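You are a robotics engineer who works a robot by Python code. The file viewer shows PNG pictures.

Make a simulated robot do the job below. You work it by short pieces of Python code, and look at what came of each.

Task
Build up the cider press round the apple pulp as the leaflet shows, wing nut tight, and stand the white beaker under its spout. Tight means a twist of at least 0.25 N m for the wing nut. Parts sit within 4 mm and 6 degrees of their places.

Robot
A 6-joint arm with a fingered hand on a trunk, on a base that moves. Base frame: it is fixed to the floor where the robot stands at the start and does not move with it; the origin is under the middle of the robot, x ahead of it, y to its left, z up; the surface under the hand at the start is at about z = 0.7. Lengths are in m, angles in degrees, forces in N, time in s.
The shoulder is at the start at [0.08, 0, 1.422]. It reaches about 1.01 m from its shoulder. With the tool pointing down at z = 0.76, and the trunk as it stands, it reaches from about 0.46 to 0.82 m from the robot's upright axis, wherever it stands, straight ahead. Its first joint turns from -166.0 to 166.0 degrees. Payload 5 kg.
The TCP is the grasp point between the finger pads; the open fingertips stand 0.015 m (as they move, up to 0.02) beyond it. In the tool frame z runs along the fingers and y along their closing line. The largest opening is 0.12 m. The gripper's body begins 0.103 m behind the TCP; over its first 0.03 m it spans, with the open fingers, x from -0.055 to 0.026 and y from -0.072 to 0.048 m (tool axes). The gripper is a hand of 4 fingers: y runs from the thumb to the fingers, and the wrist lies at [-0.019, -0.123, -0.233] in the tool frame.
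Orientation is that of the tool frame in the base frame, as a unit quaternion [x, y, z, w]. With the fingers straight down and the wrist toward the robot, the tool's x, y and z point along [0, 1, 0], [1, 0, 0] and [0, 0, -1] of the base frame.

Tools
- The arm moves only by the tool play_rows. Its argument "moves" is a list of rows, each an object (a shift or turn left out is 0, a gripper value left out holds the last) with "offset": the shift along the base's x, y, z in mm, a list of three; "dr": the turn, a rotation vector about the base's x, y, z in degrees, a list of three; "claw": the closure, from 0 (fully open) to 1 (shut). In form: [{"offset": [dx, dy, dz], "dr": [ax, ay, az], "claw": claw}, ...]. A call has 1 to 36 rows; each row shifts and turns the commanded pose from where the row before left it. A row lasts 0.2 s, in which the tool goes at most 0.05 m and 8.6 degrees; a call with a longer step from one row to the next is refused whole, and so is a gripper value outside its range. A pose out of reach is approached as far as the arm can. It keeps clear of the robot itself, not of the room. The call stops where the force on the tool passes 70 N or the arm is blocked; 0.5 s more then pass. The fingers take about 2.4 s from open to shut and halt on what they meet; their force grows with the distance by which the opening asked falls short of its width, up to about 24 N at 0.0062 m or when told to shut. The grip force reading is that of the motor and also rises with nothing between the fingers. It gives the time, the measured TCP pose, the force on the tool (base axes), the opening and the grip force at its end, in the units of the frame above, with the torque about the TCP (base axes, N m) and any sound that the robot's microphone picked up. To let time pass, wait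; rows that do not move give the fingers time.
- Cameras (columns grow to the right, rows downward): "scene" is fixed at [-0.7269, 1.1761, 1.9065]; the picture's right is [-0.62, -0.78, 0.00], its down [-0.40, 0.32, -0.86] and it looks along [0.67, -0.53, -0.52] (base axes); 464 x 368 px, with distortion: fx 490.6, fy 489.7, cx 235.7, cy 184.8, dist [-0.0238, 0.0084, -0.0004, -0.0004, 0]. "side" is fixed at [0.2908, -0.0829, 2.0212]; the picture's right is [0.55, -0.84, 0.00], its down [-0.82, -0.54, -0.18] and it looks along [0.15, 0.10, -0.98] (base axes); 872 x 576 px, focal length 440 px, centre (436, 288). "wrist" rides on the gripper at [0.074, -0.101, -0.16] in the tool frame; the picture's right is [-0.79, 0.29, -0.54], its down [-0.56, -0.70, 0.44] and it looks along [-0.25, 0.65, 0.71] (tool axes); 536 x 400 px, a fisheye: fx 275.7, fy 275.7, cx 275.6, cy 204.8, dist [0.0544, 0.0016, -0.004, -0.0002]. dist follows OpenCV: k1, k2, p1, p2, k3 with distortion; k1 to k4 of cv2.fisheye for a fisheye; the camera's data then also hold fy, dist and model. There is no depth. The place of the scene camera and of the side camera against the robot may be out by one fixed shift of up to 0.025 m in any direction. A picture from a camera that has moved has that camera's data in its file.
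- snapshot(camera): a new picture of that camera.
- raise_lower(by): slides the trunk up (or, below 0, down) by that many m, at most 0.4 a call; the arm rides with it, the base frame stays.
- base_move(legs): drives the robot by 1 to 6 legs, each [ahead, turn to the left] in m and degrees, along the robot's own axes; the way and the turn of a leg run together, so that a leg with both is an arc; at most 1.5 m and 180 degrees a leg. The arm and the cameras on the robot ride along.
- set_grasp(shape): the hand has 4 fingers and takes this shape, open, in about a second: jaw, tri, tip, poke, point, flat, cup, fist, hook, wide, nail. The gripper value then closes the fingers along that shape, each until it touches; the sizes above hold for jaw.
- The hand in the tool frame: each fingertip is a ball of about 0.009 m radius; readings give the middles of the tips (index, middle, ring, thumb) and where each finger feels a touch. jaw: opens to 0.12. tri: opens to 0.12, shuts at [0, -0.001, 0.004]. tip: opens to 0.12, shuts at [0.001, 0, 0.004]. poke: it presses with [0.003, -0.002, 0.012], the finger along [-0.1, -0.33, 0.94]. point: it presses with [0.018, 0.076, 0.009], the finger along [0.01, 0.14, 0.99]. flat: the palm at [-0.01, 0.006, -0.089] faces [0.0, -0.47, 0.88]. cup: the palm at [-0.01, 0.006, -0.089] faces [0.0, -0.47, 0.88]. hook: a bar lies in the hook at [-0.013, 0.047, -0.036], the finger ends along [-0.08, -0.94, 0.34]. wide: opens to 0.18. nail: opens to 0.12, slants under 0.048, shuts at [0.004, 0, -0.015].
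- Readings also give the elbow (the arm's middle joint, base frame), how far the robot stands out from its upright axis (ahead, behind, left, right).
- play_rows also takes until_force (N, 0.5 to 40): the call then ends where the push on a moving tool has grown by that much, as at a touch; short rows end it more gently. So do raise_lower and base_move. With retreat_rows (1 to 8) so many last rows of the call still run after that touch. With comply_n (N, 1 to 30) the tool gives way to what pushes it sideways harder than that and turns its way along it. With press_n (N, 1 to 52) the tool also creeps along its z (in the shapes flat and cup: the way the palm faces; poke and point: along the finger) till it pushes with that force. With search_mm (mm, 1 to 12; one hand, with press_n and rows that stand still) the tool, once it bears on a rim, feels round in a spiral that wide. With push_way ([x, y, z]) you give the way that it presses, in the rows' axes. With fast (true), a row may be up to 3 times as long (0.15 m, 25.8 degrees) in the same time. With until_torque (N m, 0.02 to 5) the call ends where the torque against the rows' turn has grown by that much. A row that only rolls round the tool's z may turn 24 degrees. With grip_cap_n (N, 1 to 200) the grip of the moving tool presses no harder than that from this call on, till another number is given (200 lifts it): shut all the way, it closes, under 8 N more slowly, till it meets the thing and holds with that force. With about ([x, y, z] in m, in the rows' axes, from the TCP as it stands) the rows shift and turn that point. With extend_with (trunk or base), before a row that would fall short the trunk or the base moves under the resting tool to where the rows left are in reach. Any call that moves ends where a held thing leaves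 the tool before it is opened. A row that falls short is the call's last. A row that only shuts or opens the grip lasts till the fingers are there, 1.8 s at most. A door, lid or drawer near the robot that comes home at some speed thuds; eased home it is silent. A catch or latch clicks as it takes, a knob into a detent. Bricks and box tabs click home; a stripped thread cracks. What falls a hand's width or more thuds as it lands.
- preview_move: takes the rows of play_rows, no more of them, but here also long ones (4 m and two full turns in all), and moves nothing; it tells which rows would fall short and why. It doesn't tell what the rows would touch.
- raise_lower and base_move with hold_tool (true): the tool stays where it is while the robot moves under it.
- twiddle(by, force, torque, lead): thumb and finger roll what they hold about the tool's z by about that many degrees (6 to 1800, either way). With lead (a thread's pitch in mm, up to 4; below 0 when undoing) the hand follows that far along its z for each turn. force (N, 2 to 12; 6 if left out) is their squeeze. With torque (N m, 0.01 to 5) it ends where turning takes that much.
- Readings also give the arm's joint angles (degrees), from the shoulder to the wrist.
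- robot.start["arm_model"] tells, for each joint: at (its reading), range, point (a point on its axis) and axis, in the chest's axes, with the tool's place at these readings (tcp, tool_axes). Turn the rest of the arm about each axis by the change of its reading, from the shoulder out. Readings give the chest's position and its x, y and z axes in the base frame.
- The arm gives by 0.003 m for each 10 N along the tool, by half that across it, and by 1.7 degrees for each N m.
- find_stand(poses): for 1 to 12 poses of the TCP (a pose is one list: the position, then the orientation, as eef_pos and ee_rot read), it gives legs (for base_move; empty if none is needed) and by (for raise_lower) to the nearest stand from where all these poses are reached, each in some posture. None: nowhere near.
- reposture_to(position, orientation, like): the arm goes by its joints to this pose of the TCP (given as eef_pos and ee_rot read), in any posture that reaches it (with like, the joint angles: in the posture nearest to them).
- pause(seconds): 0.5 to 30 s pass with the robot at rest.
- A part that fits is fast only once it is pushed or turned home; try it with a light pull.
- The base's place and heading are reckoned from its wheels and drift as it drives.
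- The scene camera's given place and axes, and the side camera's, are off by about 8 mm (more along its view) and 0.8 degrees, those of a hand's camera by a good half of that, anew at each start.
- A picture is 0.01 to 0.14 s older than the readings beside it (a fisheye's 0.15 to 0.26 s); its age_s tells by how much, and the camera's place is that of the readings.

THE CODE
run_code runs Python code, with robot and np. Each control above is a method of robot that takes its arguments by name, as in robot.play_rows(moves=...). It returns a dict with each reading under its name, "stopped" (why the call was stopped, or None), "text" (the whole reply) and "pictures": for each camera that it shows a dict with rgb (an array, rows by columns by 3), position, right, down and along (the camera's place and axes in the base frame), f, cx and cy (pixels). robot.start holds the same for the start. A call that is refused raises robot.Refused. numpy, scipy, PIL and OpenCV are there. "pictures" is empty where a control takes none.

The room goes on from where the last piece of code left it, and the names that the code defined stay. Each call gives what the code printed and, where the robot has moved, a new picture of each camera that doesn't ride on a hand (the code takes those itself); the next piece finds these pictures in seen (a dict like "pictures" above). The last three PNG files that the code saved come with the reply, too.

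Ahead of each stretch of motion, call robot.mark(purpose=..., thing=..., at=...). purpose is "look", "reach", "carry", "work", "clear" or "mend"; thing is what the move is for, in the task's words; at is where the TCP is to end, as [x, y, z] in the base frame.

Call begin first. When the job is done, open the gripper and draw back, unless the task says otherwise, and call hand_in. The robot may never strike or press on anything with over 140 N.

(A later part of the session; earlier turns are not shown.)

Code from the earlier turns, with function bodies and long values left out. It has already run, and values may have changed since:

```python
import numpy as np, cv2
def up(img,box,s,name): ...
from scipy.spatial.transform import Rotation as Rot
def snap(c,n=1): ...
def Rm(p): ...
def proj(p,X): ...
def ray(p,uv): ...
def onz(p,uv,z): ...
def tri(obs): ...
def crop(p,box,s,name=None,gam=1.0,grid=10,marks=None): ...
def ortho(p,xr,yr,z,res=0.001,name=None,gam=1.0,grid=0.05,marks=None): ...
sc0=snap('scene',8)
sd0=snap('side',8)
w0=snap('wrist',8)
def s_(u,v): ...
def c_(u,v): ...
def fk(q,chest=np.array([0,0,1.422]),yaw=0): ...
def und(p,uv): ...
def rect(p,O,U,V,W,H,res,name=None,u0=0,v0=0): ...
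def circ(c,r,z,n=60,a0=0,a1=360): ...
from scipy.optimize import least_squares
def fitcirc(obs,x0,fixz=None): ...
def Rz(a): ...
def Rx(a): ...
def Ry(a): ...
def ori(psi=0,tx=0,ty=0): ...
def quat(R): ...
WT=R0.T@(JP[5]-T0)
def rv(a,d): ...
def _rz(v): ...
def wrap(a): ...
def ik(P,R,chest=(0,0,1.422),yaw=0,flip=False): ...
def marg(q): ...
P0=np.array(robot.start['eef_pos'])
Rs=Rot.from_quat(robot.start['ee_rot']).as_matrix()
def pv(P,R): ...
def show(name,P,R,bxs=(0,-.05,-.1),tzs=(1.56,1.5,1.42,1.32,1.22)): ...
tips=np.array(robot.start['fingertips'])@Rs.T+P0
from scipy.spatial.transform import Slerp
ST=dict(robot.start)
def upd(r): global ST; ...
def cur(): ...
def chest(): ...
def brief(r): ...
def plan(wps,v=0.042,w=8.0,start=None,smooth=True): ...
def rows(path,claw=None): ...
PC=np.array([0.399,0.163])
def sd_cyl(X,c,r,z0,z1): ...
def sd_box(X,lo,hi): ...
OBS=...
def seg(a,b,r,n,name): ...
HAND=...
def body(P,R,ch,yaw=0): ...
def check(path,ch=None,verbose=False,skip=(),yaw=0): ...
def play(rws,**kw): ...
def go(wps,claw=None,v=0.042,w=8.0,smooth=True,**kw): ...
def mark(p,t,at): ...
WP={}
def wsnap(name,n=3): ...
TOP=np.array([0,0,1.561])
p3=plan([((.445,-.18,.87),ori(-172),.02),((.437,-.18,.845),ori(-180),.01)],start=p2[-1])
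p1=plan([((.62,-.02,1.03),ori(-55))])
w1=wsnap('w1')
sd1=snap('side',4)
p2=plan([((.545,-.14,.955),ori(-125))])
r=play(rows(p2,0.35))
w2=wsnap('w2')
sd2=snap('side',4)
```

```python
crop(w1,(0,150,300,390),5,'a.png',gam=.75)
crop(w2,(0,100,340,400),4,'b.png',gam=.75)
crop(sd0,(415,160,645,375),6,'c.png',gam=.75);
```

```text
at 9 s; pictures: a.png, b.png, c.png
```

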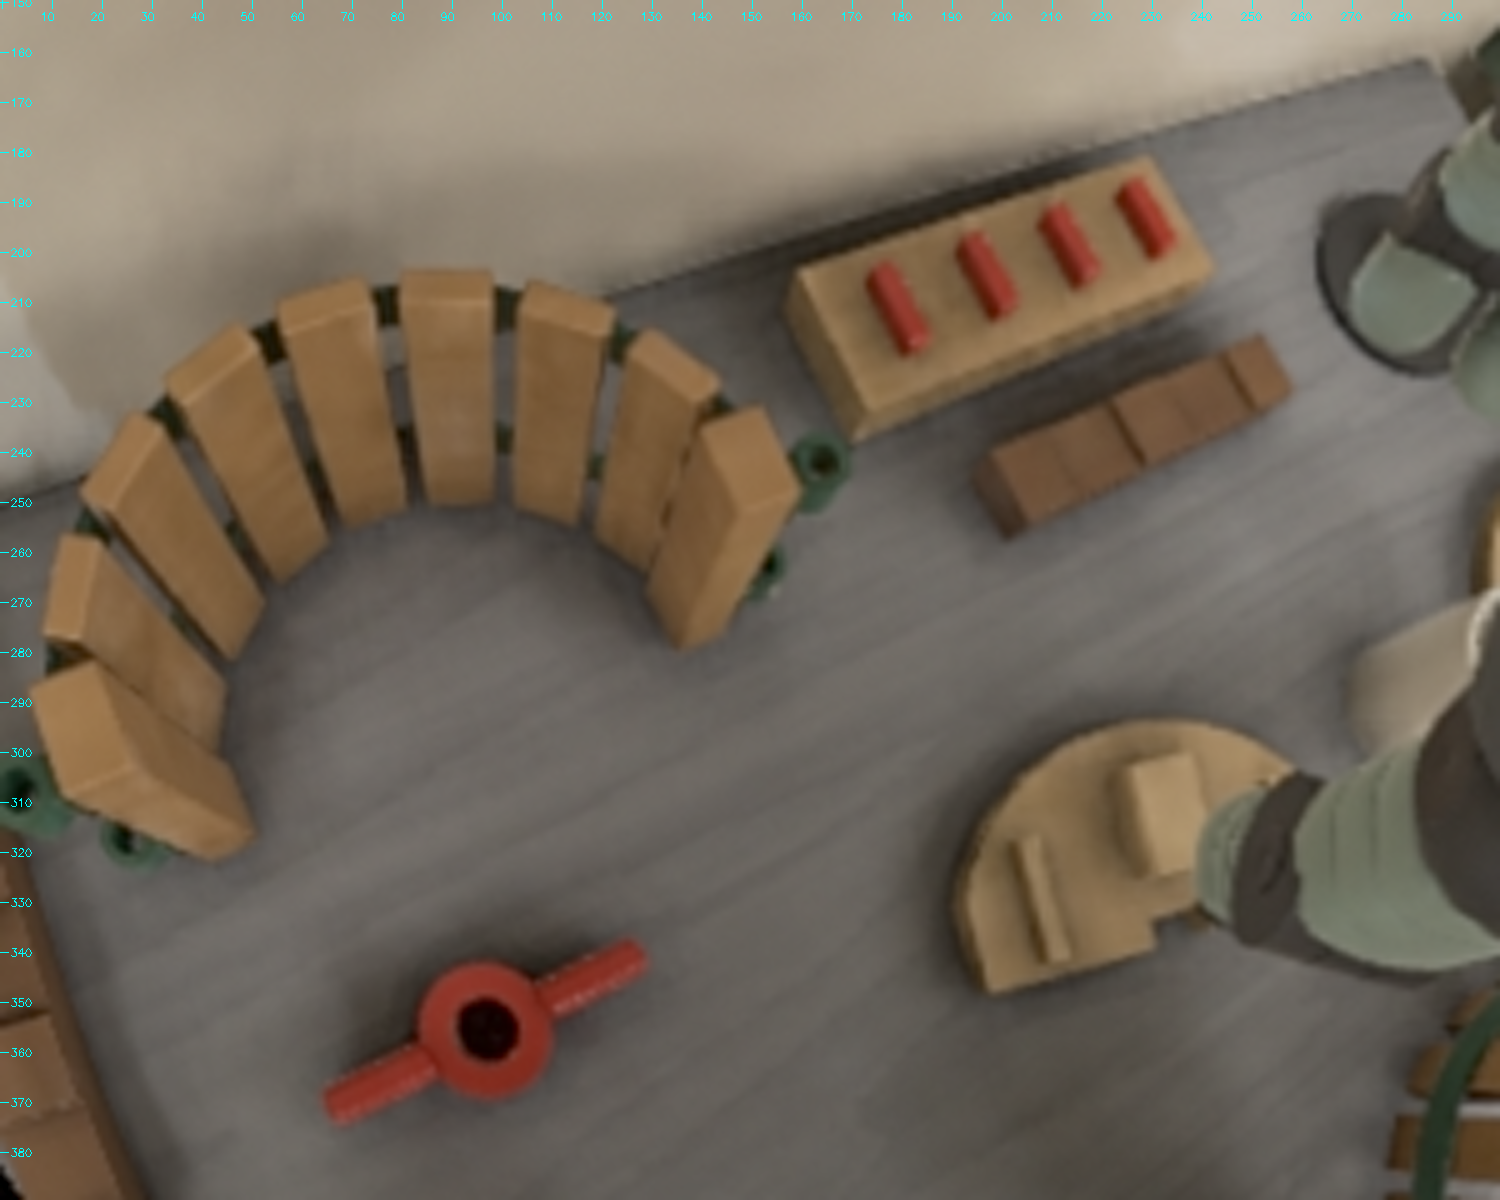

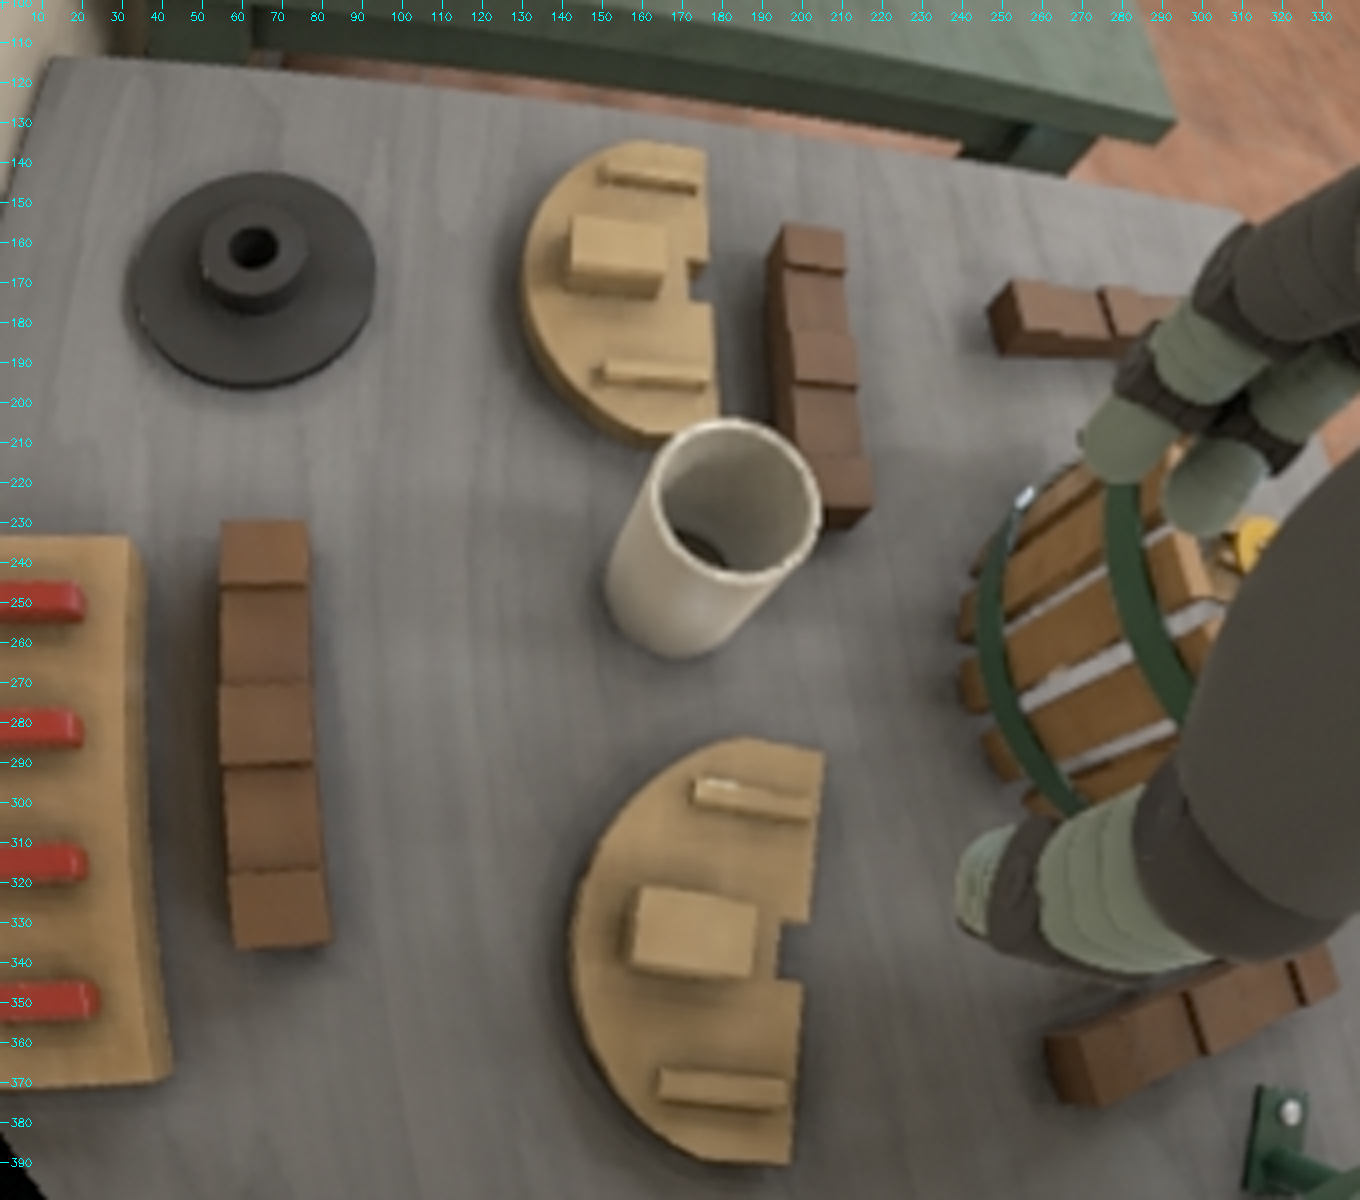

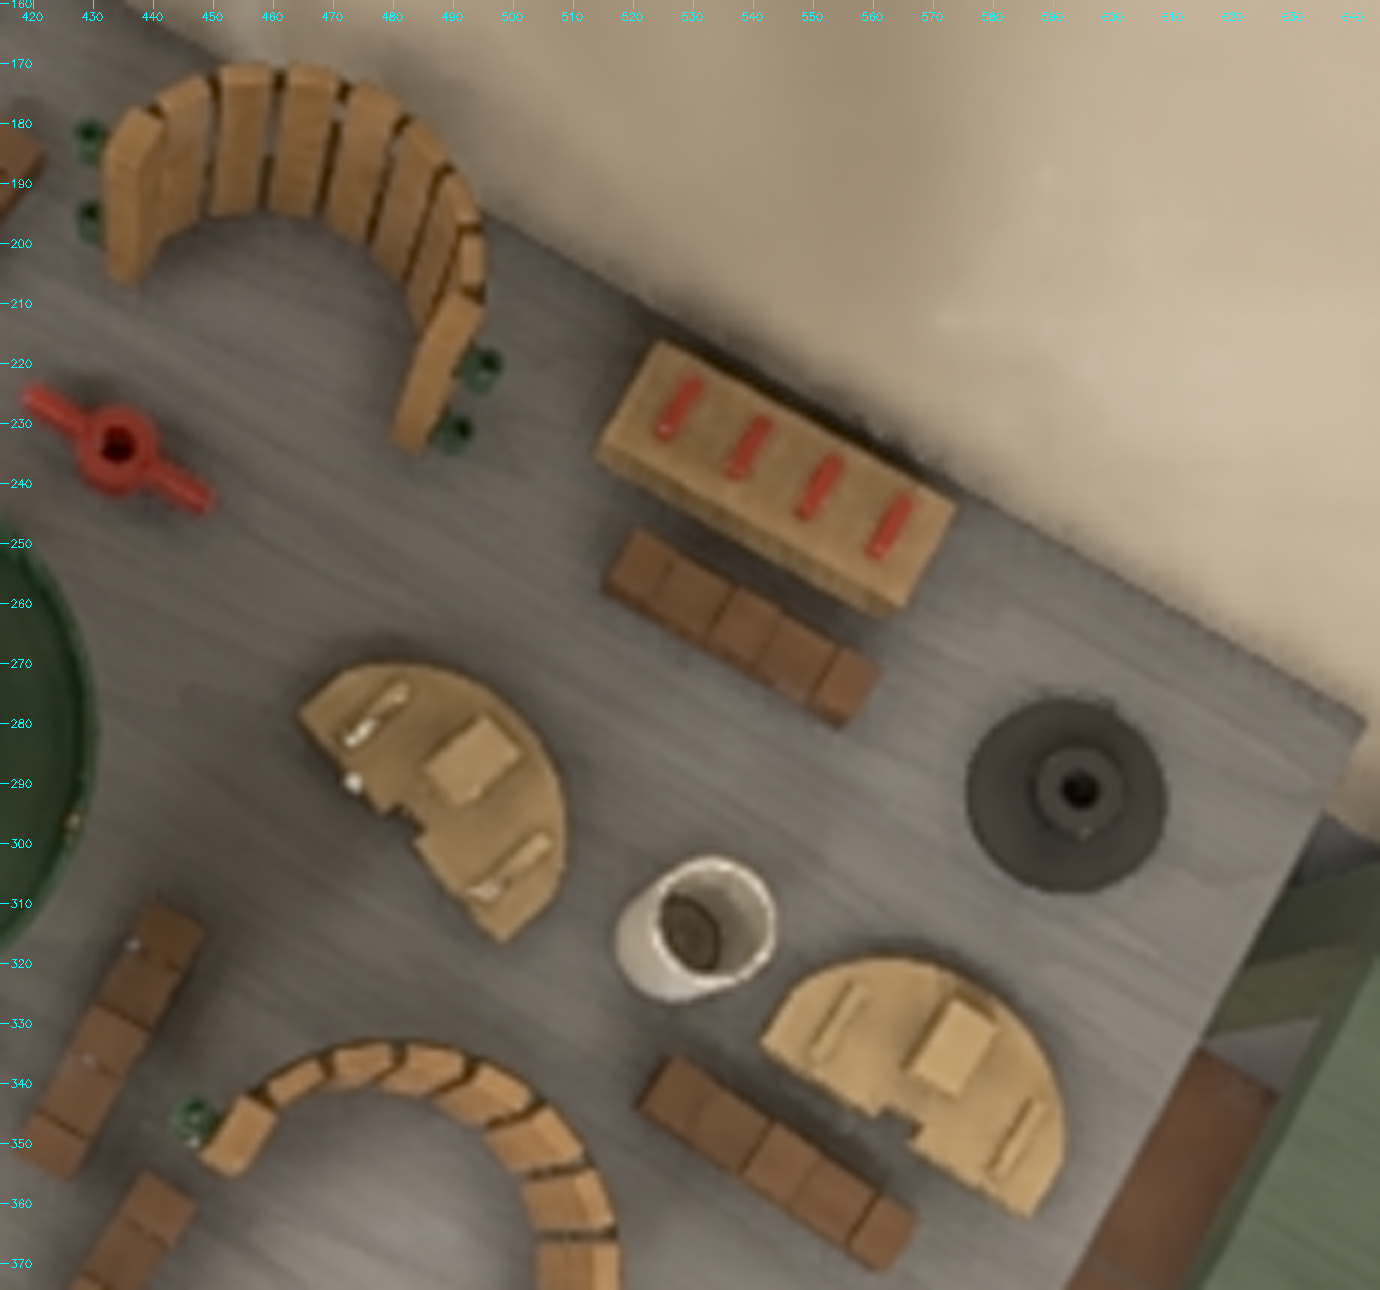

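```python
def cv_(x0,y0,s): return lambda u,v:(x0+u/s-.5,y0+v/s-.5)
OB=[]
def add(cam,f,d,sig=.5):
    for n,uv in d.items(): OB.append((cam,n,np.array(f(*uv)),sig))
idn=lambda u,v:(u,v)
add('w1',cv_(0,150,5),dict(tc=(1425,58),rFL=(797,270),rFR=(1150,156),rNL=(862,405),kFL=(988,452),kFR=(1262,334),kNR=(1294,387),kNL=(1025,517),nut=(488,1029),aUR=(822,460),aUL=(18,791),aLR=(767,563),aLL=(125,838),b1L=(988,993),p1=(898,308),p2=(988,276),p3=(1071,246),p4=(1146,217)))
add('w2',cv_(0,100,4),dict(tc=(53,57),plate=(254,247),kFR=(221,521),kNR=(306,520),kFL=(236,949),kNL=(330,943),rNR=(128,537),rNL=(150,1080),beak=(737,498),b1R=(824,753),b1L=(791,1163),b1H=(694,935),b2R=(707,152),b2H=(618,242),k2FR=(784,225),k2NR=(843,232),k2NL=(872,506),fR=(1291,1111)))
add('side',cv_(415,160,6),dict(tc=(1367,720),plate=(1079,790),nut=(117,444),rFL=(661,339),rFR=(957,508),rNR=(905,603),rNL=(601,435),kFL=(640,529),kFR=(882,672),kNR=(845,722),kNL=(607,578),beak=(715,921),b1L=(298,713),b1R=(503,941),b1H=(475,759),b2R=(1028,1217),b2H=(956,1045),k2FR=(920,1222),k2NR=(884,1271),k2NL=(640,1100),aUR=(488,363),aUL=(89,132),aLR=(458,429),aLL=(90,212),p1=(679,408),p2=(748,446),p3=(819,486),p4=(891,526)),.4)
add('side',cv_(320,215,9),dict(fR=(800,1076),sp=(420,400)),.4)
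add('side',s_,dict(wash=(613,1068),bUL=(510,825)),.5)
add('side',idn,dict(lTL=(249.2,3.4),lTR=(396.4,85.8),lBL=(255.5,112.8),brk=(401.5,23.5)),.5)
add('w0',cv_(100,260,5),dict(tc=(1443,468),plate=(1341,610),nut=(447,526),aUL=(459,195),aLL=(385,236),rFR=(1235,400),kFL=(1008,497),kFR=(1211,566),kNR=(1203,618),kNL=(995,560)))
add('w0',idn,dict(lTR=(176.9,124.9),lBR=(92.3,302.7)))
add('scene',idn,dict(lTL=(57.25,174.25),lTR=(162,140.5),lBL=(88,256.5),lBR=(187.25,213.4),brk=(197.8,50.2)),.5)
add('scene',c_,dict(wash=(1045,523),beak=(735,253),bUL=(802,373),sp=(497,132)),.5)
add('scene',cv_(190,160,12),dict(aUL=(163,352),aUR=(631,172),aLL=(170,598),p1=(682,255),p2=(754,222)),.6)
KN={'t0i':tips[0],'t0m':tips[1],'t0r':tips[2],'t0t':tips[3]}
add('scene',idn,dict(t0t=(213.9,138.3),t0i=(191.5,127.1)),.7)
add('side',idn,dict(t0r=(451.9,121.4)),.8)
add('w0',cv_(220,120,5),dict(t0i=(350,374),t0m=(445,442),t0t=(115,1162)),1.5)
def adj(p,x,kind):
    q=dict(p); M=Rm(p)
    if kind=='wrist':
        q['position']=p['position']+p['R']@x[:3]; M=M@(p['R']@Rot.from_rotvec(x[3:]).as_matrix()@p['R'].T).T
    else:
        q['position']=p['position']+x[:3]; M=M@Rot.from_rotvec(x[3:]).as_matrix().T
    q['right'],q['down'],q['along']=M; return q
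CAL=dict(wrist=np.zeros(6),side=np.zeros(6),scene=np.zeros(6)); PT={}
def cam(n,cal=None,dp=None):
    cal=cal or CAL
    if n=='side': return adj(sd0,cal['side'],'f')
    if n=='scene': return adj(sc0,cal['scene'],'f')
    q=adj(WP[n],cal['wrist'],'wrist')
    dp=DP.get(n) if dp is None else dp
    return q if dp is None else adj(q,dp,'f')
DP={}
def C(p,kind): return adj(p,CAL[kind],kind)
def BA(extra=None,show=1.3):
    names=sorted({o[1] for o in OB if o[1] not in KN and sum(1 for a in OB if a[1]==o[1])>1})
    ws=sorted({o[0] for o in OB}-{'side','scene'})
    X0=[PT[n] if n in PT else tri([(cam(o[0]),o[2]) for o in OB if o[1]==n])[0] for n in names]
    ob=[o for o in OB if o[1] in names or o[1] in KN]; cams=sorted({o[0] for o in ob})
    def unp(x):
        cal=dict(wrist=x[:6],side=x[6:12],scene=x[12:18]); dp={w:x[21+6*i:27+6*i] for i,w in enumerate(ws)}
        pts=dict(KN); pts.update({n:x[21+6*len(ws)+3*i:24+6*len(ws)+3*i] for i,n in enumerate(names)}); return cal,dp,pts
    def res(x,rep=False):
        cal,dp,pts=unp(x); out=[]
        for c in cams:
            oo=[o for o in ob if o[0]==c]; e=proj(cam(c,cal,dp.get(c)),[pts[o[1]] for o in oo])-np.array([o[2] for o in oo])
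            if rep: print(c,'rms %.2f'%np.sqrt((e**2).mean()),[(o[1],np.round(a,1).tolist()) for o,a in zip(oo,e) if np.abs(a).max()>show])
            out+=list((e/np.array([o[3] for o in oo])[:,None]).ravel())
        sh=x[18:21]
        out+=list(x[:3]/.003)+list(x[3:6]/.006)+list((x[6:9]-sh)/.006)+list(x[9:12]/.011)+list((x[12:15]-sh)/.006)+list(x[15:18]/.011)+list(sh/.012)
        for w in ws: out+=list(dp[w][:3]/.0004)+list(dp[w][3:]/.0012)
        if extra: out+=list(extra(pts))
        return np.array(out)
    x0=np.concatenate([CAL['wrist'],CAL['side'],CAL['scene'],np.zeros(3)]+[DP.get(w,np.zeros(6)) for w in ws]+X0)
    r=least_squares(res,x0,loss='soft_l1',f_scale=2,x_scale=.001,max_nfev=30); res(r.x,True)
    cal,dp,pts=unp(r.x); CAL.update({k:v.copy() for k,v in cal.items()}); DP.update(dp); PT.update({n:pts[n].copy() for n in names})
    sdv=np.sqrt(np.diag(np.linalg.inv(r.jac.T@r.jac)))
    for i,k in enumerate(CAL): print(k,np.round(CAL[k][:3]*1000,1),np.round(np.degrees(CAL[k][3:]),2),'+-',np.round(sdv[6*i:6*i+3]*1000,1),np.round(np.degrees(sdv[6*i+3:6*i+6]),2))
def extra(p):
    z=[p[n][2] for n in ('kFL','kFR','kNR','kNL','k2FR','k2NR','k2NL')]
    o=list((np.array(z)-np.mean(z))/.001)
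    o+=[(p['aUL'][2]-p['aUR'][2])/.001,(p['aUL'][2]-p['bUL'][2])/.001,(p['aLL'][2]-p['aLR'][2])/.001]
    o+=list((p['aUL']-p['aLL'])[:2]/.0007)+list((p['aUR']-p['aLR'])[:2]/.0007)
    return o
BA(extra)
for n in PT: print(n,PT[n])
```

```text
scene rms 0.29 []
side rms 0.27 [('kNR', [1.5, -0.5])]
w0 rms 0.62 [('t0t', [1.6, -2.2])]
w1 rms 0.26 []
w2 rms 0.21 []
wrist [-1.  -1.7 -4.9] [0.31 0.65 0.35] +- [0.9 1.2 1.2] [0.15 0.09 0.2 ]
side [ -2.9   0.3 -13.9] [-0.32 -0.02  0.26] +- [5.4 4.6 3.1] [0.19 0.22 0.21]
scene [-9.9  9.7 -4.7] [-0.66  0.07  0.19] +- [7.7 6.8 7. ] [0.19 0.23 0.2 ]
aLL [0.7036 0.2073 0.7509]
aLR [ 0.7099 -0.0079  0.7509]
aUL [0.7035 0.2068 0.8498]
aUR [ 0.7101 -0.0078  0.8496]
b1H [ 0.5758 -0.1017  0.7406]
b1L [ 0.5514 -0.0168  0.7184]
b1R [ 0.5115 -0.1626  0.7182]
b2H [ 0.5846 -0.369   0.7413]
b2R [ 0.5374 -0.4449  0.7172]
bUL [ 0.3504 -0.0831  0.8503]
beak [ 0.5592 -0.234   0.7971]
brk [0.6757 0.2303 1.4368]
fR [0.3229 0.0302 0.7093]
k2FR [ 0.5052 -0.3987  0.7297]
k2NL [ 0.4807 -0.259   0.7306]
k2NR [ 0.4762 -0.3974  0.7302]
kFL [ 0.7222 -0.1085  0.7303]
kFR [ 0.7274 -0.2476  0.7302]
kNL [ 0.6924 -0.1093  0.7308]
kNR [ 0.6982 -0.2485  0.7305]
lBL [0.6091 0.7551 0.8253]
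lBR [0.6217 0.337  0.8257]
lTL [0.7587 0.7588 1.0845]
lTR [0.7729 0.3421 1.0845]
nut [0.6157 0.133  0.7266]
p1 [ 0.7804 -0.0928  0.7476]
p2 [ 0.7816 -0.1316  0.7489]
p3 [ 0.7838 -0.1717  0.7478]
p4 [ 0.787  -0.212   0.7457]
plate [ 0.7304 -0.3602  0.726 ]
rFL [ 0.8105 -0.0667  0.7366]
rFR [ 0.8172 -0.2359  0.7362]
rNL [ 0.7532 -0.0693  0.7328]
rNR [ 0.7592 -0.2382  0.7369]
sp [0.3952 0.1608 1.0948]
tc [ 0.8501 -0.4696  0.6999]
wash [ 0.2533 -0.2378  0.7199]
at 9 s; pictures: none, as the robot has not moved
```

```python
f=cv_(0,150,5);c1=cam('w1')
def vert(c,top,bot,z0=0.7):
    B=onz(c,bot,z0)[0]; d=ray(c,top)[0]; t=((B-c['position'])[:2]@d[:2])/(d[:2]@d[:2]); T=c['position']+t*d; return B,T
for t,b in [((741,512),(681,652)),((800,489),(722,632)),((701,431),(647,595)),((128,768),(256,833)),((65,800),(215,861)),((93,661),(226,765)),((403,301),(427,503)),((492,302),(496,502)),((284,330),(342,528)),((371,305),(407,508)),((608,336),(577,526))]:
    print(*vert(c1,f(*t),f(*b)))
zt=0.86
sl=[[(701,431),(763,406),(800,489),(741,512)],[(30,690),(93,661),(128,768),(65,800)],[(62,534),(107,538),(80,641),(44,634)],[(82,491),(135,411),(164,424),(110,511)],[(165,378),(236,322),(254,346),(181,402)],[(276,297),(363,275),(371,305),(284,330)],[(403,270),(492,270),(492,302),(403,301)],[(530,279),(616,307),(608,336),(521,308)],[(648,328),(721,380),(700,403),(627,352)]]
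e=(PT['aUL']+PT['aUR'])/2;d=PT['aUL']-PT['aUR'];ya=np.degrees(np.arctan2(-d[0],d[1]));print(e,ya)
for s in sl:
    P=(onz(c1,[f(*a) for a in s],zt)-e)@Rz(ya); print(np.round(P[:,:2]*1000,1).tolist(),np.round(P[:,:2].mean(0)*1000,1))
SD=lambda p:C(p,'side');SC=lambda p:C(p,'scene')
ortho(SD(sd0),(0.31,0.47),(-0.32,-0.05),zt,0.0002,'a.png',gam=.8,grid=.02)
ortho(SD(sd2),(0.22,0.55),(0.0,0.32),0.825,0.0003,'b.png',gam=.5,grid=.02)
ortho(SC(sc0),(0.22,0.55),(0.0,0.32),0.825,0.0003,'c.png',gam=.5,grid=.02);
```

```text
[0.7021 0.0206 0.7   ] [0.7023 0.0208 0.8595]
[0.703  0.0041 0.7   ] [0.7028 0.0039 0.8584]
[0.7252 0.0234 0.7   ] [0.7245 0.0226 0.8623]
[0.7    0.1773 0.7   ] [0.6988 0.1787 0.8539]
[0.6967 0.1934 0.7   ] [0.6961 0.194  0.8588]
[0.7235 0.1787 0.7   ] [0.7235 0.1787 0.8551]
[0.7829 0.084  0.7   ] [0.7825 0.0817 0.8583]
[0.7751 0.0609 0.7   ] [0.7749 0.0603 0.8596]
[0.7844 0.1149 0.7   ] [0.7845 0.1123 0.8575]
[0.7836 0.0912 0.7   ] [0.7834 0.0898 0.8594]
[0.7571 0.037  0.7   ] [0.7563 0.0355 0.8614]
[0.7068 0.0995 0.8497] 1.7402742193207597
[[16.1, -78.0], [16.5, -95.7], [-7.3, -94.9], [-7.0, -78.4]] [  4.6 -86.8]
[[16.9, 93.9], [17.6, 77.7], [-7.0, 78.2], [-8.1, 94.5]] [ 4.8 86.1]
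[[47.4, 76.0], [42.8, 65.9], [22.9, 79.2], [27.4, 86.8]] [35.1 77. ]
[[55.4, 68.5], [69.5, 51.0], [64.0, 45.1], [48.5, 63.4]] [59.3 57. ]
[[74.9, 41.8], [82.8, 21.3], [75.3, 18.7], [67.8, 39.7]] [75.2 30.4]
[[85.9, 10.0], [84.4, -12.5], [76.0, -12.0], [76.8, 10.5]] [80.8 -1. ]
[[82.4, -22.5], [75.1, -44.0], [66.7, -41.1], [74.3, -19.9]] [ 74.6 -31.9]
[[69.5, -52.4], [54.9, -70.7], [48.1, -65.8], [62.7, -47.5]] [ 58.8 -59.1]
[[46.6, -76.3], [26.9, -88.4], [23.0, -80.8], [42.3, -68.7]] [ 34.7 -78.6]
at 9 s; pictures: a.png, b.png, c.png
```

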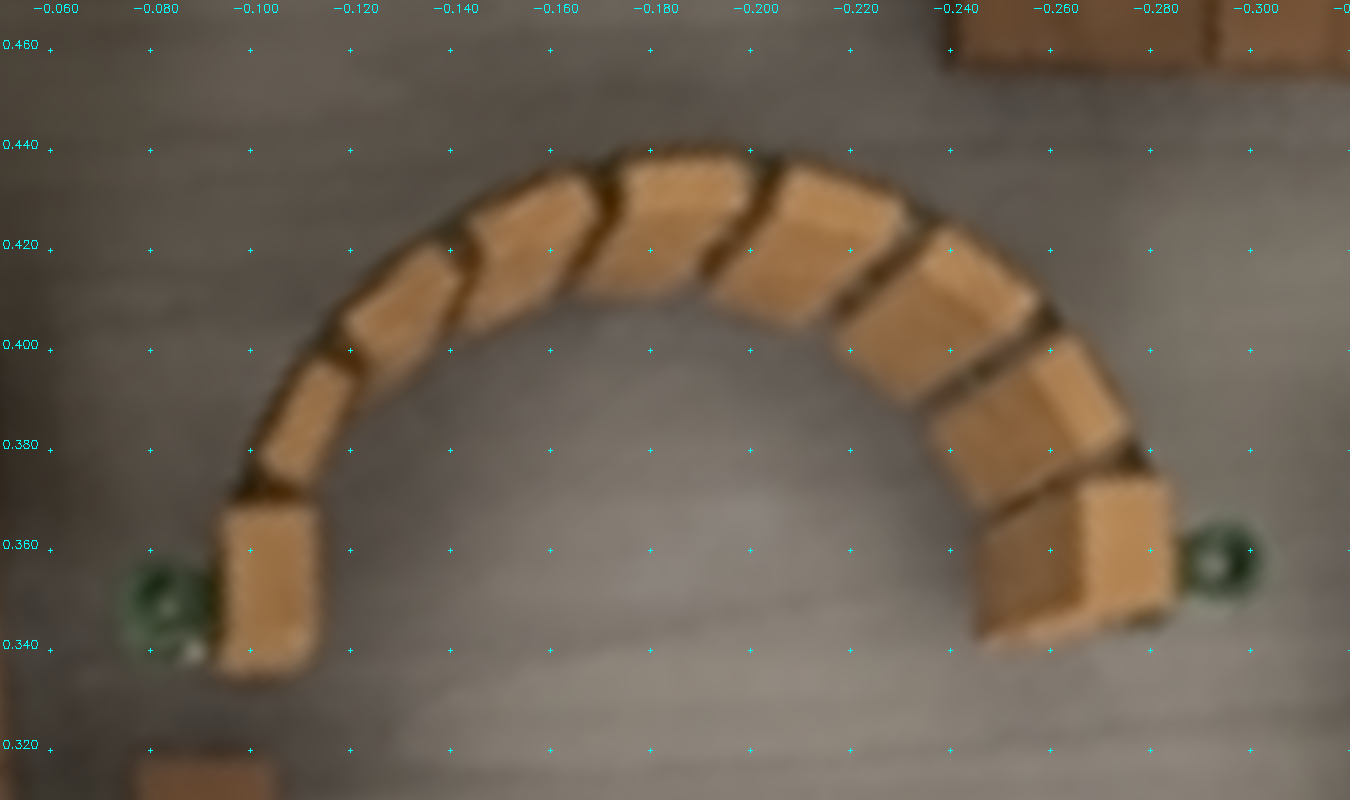

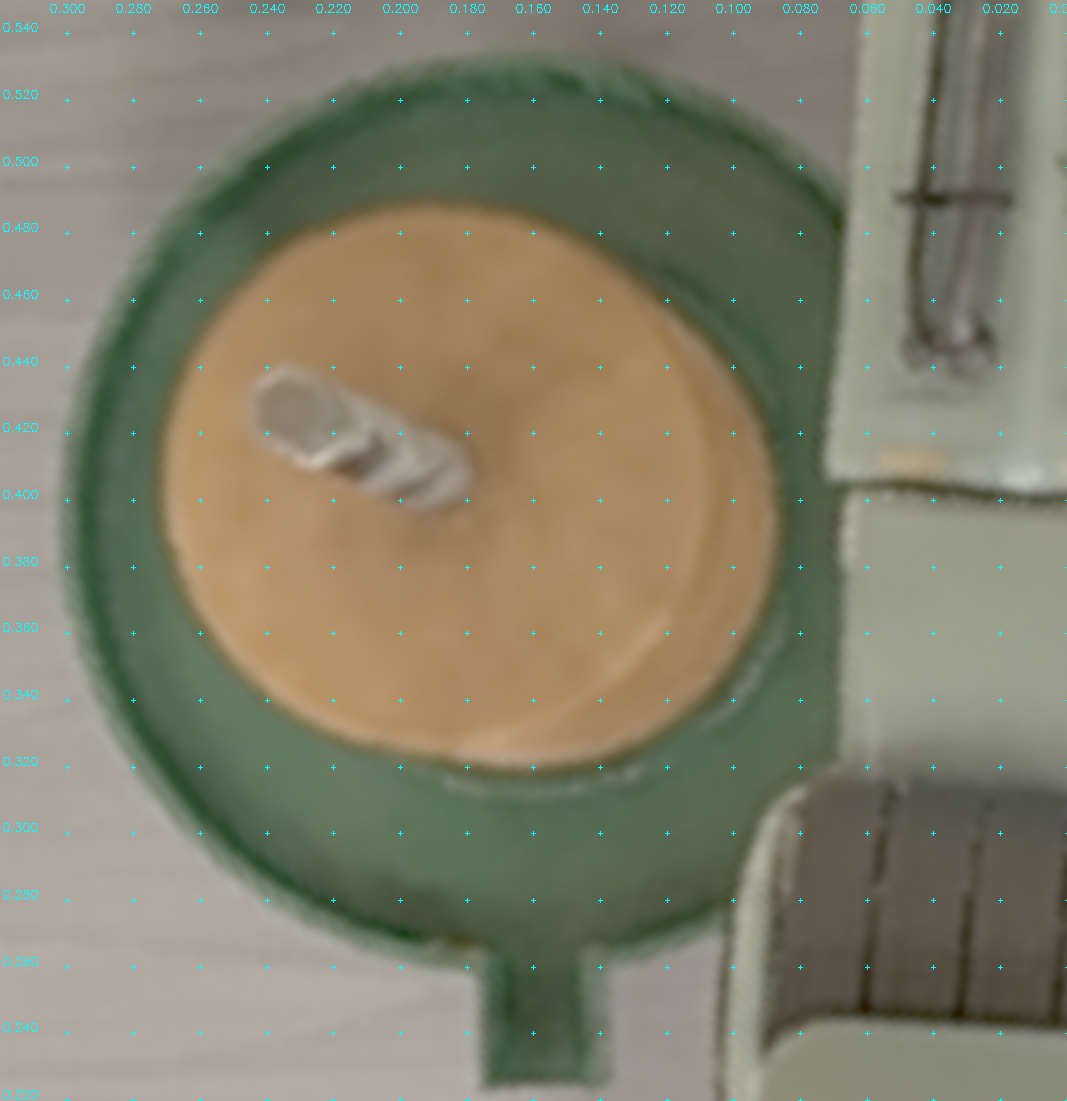

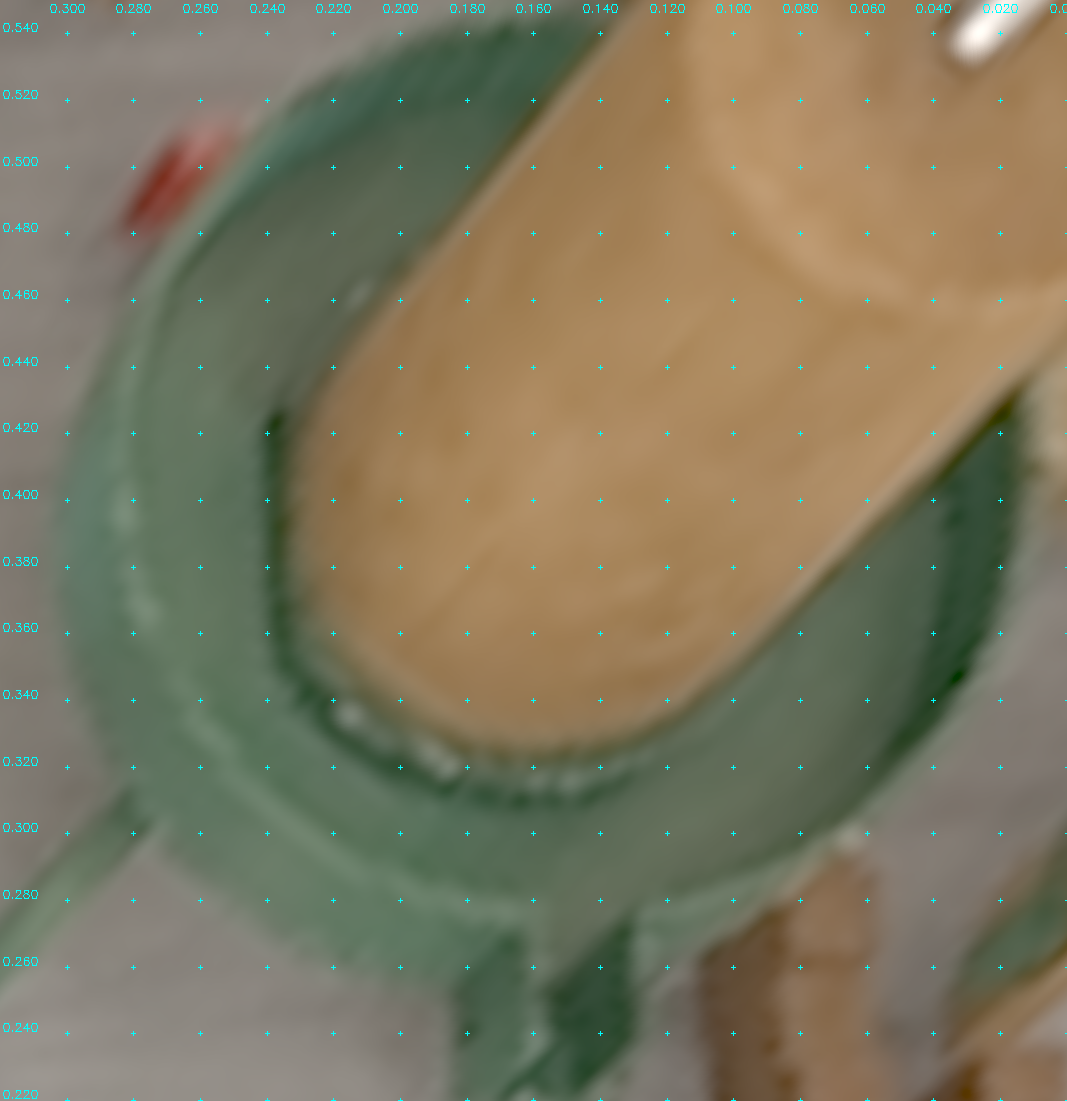

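```python
PC=np.array([0.396,0.160])
p3=plan([((.50,-.18,.91),ori(-158)),((.465,-.186,.882),ori(-176),.02)]);check(p3,None,True)
p4=plan([((.44,-.187,.856),ori(-178),.015),((.434,-.187,.847),ori(-178),.008)],start=p3[-1]);check(p4,None,True)
for x,z,ps,ln in [(.434,.86,-178,0),(.445,.87,-178,0),(.46,.88,-178,0),(.46,.885,-178,4),(.47,.89,-178,0),(.46,.89,-165,4),(.45,.89,-150,4)]:
    print(x,z,ps,ln,np.round(ik((x,-.187,z),Ry(-ln)@ori(ps),chest())))
```

```text
0 [ 0.5417 -0.1413  0.9552] [   3.   20.    0.   77.  -34. -114.  112.] m1
1 [ 0.5394 -0.1434  0.9527] [   4.   20.    0.   76.  -33. -114.  114.] m1
2 [ 0.5325 -0.1498  0.9452] [   5.   21.    0.   74.  -32. -115.  119.] m-0
3 [ 0.5233 -0.1584  0.9353] [   7.   22.    0.   70.  -29. -116.  125.] m-1
4 [ 0.5141 -0.1669  0.9253] [   9.   23.    0.   67.  -27. -116.  131.] m-1
5 [ 0.5043 -0.1747  0.9152] [  11.   24.    0.   64.  -24. -117.  138.] m-2
6 [ 0.4927 -0.1803  0.9045] [  13.   24.    0.   62.  -21. -117.  144.] m-2
7 [ 0.4792 -0.1836  0.8934] [  15.   24.    0.   60.  -17. -117.  150.] m-2
8 [ 0.4686 -0.1854  0.8848] [  17.   24.    0.   59.  -15. -116.  155.] m-1
9 [ 0.465 -0.186  0.882] [  17.   24.    0.   58.  -14. -116.  156.] m-1
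rows 9 joint margin (np.float64(-1.7), 6, array([  13.,   24.,    0.,   62.,  -21., -117.,  144.])) elbow (np.float64(0.254), np.float64(-0.01), 0) {}
0 [ 0.465 -0.186  0.882] [  17.   24.    0.   58.  -14. -116.  156.] m-1
1 [ 0.4626 -0.1861  0.8795] [  17.   23.    0.   58.  -14. -116.  157.] m-1
2 [ 0.4552 -0.1864  0.8718] [  18.   23.    0.   58.  -14. -115.  157.] m-0
3 [ 0.4461 -0.1867  0.8621] [  18.   22.    0.   58.  -14. -114.  158.] m1
4 [ 0.439  -0.1869  0.8538] [  19.   21.    0.   58.  -13. -113.  158.] m2
5 [ 0.435  -0.187   0.8486] [  19.   21.    0.   57.  -13. -112.  158.] m3
6 [ 0.434 -0.187  0.847] [  19.   21.    0.   57.  -13. -112.  158.] m3
rows 6 joint margin (np.float64(-1.3), 0, array([  17.,   24.,    0.,   58.,  -14., -116.,  156.])) elbow (np.float64(0.25), np.float64(-0.058), 6) {}
0.434 0.86 -178 0 [  19.   20.    0.   60.  -14. -115.  157.]
0.445 0.87 -178 0 [  18.   21.    0.   60.  -14. -116.  157.]
0.46 0.88 -178 0 [  18.   23.    0.   58.  -13. -117.  158.]
0.46 0.885 -178 4 [  18.   20.    0.   66.  -12. -117.  157.]
0.47 0.89 -178 0 [  18.   25.    0.   58.  -13. -117.  158.]
0.46 0.89 -165 4 [  16.   17.    0.   71.  -19. -116.  145.]
0.45 0.89 -150 4 [  13.   12.    0.   78.  -26. -112.  132.]
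at 9 s; pictures: none, as the robot has not moved
```

```python
G=[np.eye(3),np.zeros(3)]
def cur(): return G[0]@np.array(ST['eef_pos'])+G[1],G[0]@Rot.from_quat(ST['ee_rot']).as_matrix()
def chest(): return G[0]@np.array(ST['chest position'])+G[1]
def play(rws,quiet=False,**kw):
    rws=[dict(d,offset=[float(a) for a in G[0].T@np.array(d.get('offset',[0,0,0]))],dr=[float(a) for a in G[0].T@np.array(d.get('dr',[0,0,0]))]) for d in rws]
    for i in range(0,len(rws),36):
        r=upd(robot.play_rows(moves=rws[i:i+36],**kw))
        if r['stopped']: break
    if not quiet: brief(r)
    return r
def wsnap(name,n=3):
    p=snap('wrist',n); p['P'],p['R']=cur(); p['tips']=np.array(ST['fingertips'])
    p['position']=G[0]@p['position']+G[1]
    for k in('right','down','along'): p[k]=G[0]@p[k]
    WP[name]=p; return p
mark('reach','basket half',(.434,-.187,.847))
r=upd(robot.base_move(legs=[[-0.05,0]]));brief(r);print(r['robot x, y, heading'],r['chest position'],r['chest axes'])
p3=plan([((.465,-.175,.915),ori(-158)),((.445,-.186,.885),ori(-178),.02)]);check(p3)
```

```text
t 10.2 stop: None P [ 0.4919 -0.1401  0.9538] zax [-0.0026  0.005  -1.    ] yax [-0.5656 -0.8247 -0.0026] F [0.0, 0.0, -1.1] T [0.02, 0.01, 0.02] w 0.0768 g 0.1 chest 1.5596
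    joint angles: [3.3, 20.0, 0.0, 76.1, -33.9, -113.5, 112.2]
[-0.0547, -0.0008, 0.2] [-0.049, 0.0007, 1.5596] [[1.0, 0.0, -0.001], [0.0, 1.0, 0.0], [0.001, 0.0, 1.0]]
rows 9 joint margin (np.float64(-1.1), 5, array([  11.,   26.,    0.,   61.,  -23., -116.,  140.])) elbow (np.float64(0.253), np.float64(-0.01), 0) {}
at 10 s; pictures: scene, side
```

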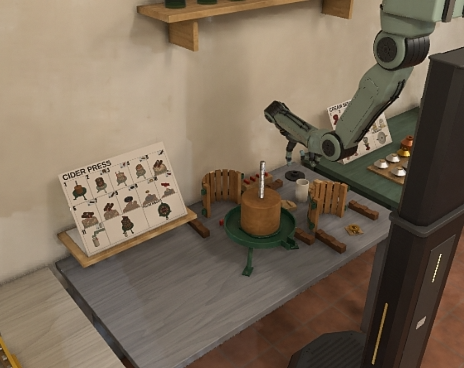

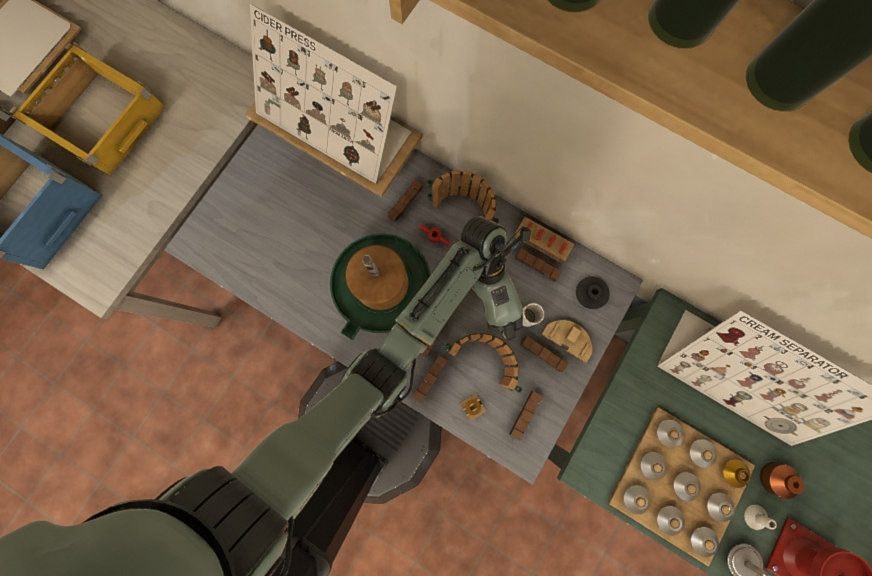

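```python
def patch(c,X,h,res):
    g=np.arange(-h,h+1)*res; A,B=np.meshgrid(g,g,indexing='ij'); P=np.stack([X[0]+A.ravel(),X[1]+B.ravel(),np.full(A.size,X[2])],1)
    uv=proj(c,P).reshape(len(g),len(g),2).astype(np.float32); H,W=c['rgb'].shape[:2]
    if uv.min()<1 or uv[...,0].max()>W-2 or uv[...,1].max()>H-2: return None
    return cv2.remap(c['f32'].astype(np.float32),uv[...,0],uv[...,1],cv2.INTER_CUBIC)
def match(ca,uva,cb,X,h=.011,s=.009,res=.0005):
    Xa=onz(ca,uva,X[2])[0]; a=patch(ca,Xa,int(h/res),res); b=patch(cb,Xa,int((h+s)/res),res)
    if a is None or b is None: return None
    m=cv2.matchTemplate(b,a,cv2.TM_CCOEFF_NORMED); i,j=np.unravel_index(m.argmax(),m.shape)
    if min(i,j)==0 or max(i,j)==m.shape[0]-1: return None
    di=(m[i-1,j]-m[i+1,j])/(2*(m[i-1,j]-2*m[i,j]+m[i+1,j])); dj=(m[i,j-1]-m[i,j+1])/(2*(m[i,j-1]-2*m[i,j]+m[i,j+1]))
    n=int((h+s)/res)-int(h/res); d=np.array([i+di-n,j+dj-n,0])*res
    return proj(cb,Xa+d)[0],d,m[i,j]
def track(new,srcs,names=None,thr=.85,**kw):
    out={}
    for o in OB:
        if o[0] in srcs and o[1] in PT and (names is None or o[1] in names):
            m=match(cam(o[0]),o[2],cam(new),PT[o[1]],**kw)
            if m and m[2]>thr and m[2]>out.get(o[1],(0,0,0))[2]: out[o[1]]=m
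    for n,m in out.items(): print(n,np.round(m[1][:2]*1000,1),round(float(m[2]),2),end=' | ')
    print(); return out
w3=wsnap('w3'); t3=track('w3',['w2'])
crop(cam('w3'),(0,0,536,400),2.4,'a.png',gam=.8,grid=20,marks=list(PT.values()));
```

```text
plate [2.1 2.4] 0.99 | kFR [1.5 2. ] 0.98 | kNR [-0.7  1.9] 0.96 | kFL [1.3 1.1] 0.95 | kNL [-1.5  1.7] 0.89 | beak [-1.   0.7] 0.93 | b1R [2.5 0.7] 0.98 | b1H [2.9 1.1] 0.96 | b2R [3.2 1. ] 0.99 | b2H [2.8 1.4] 0.94 | k2FR [2.1 0.8] 0.96 | k2NR [3.1 0.4] 0.98 | k2NL [1.3 1.2] 0.97 |
at 10 s; pictures: a.png
```

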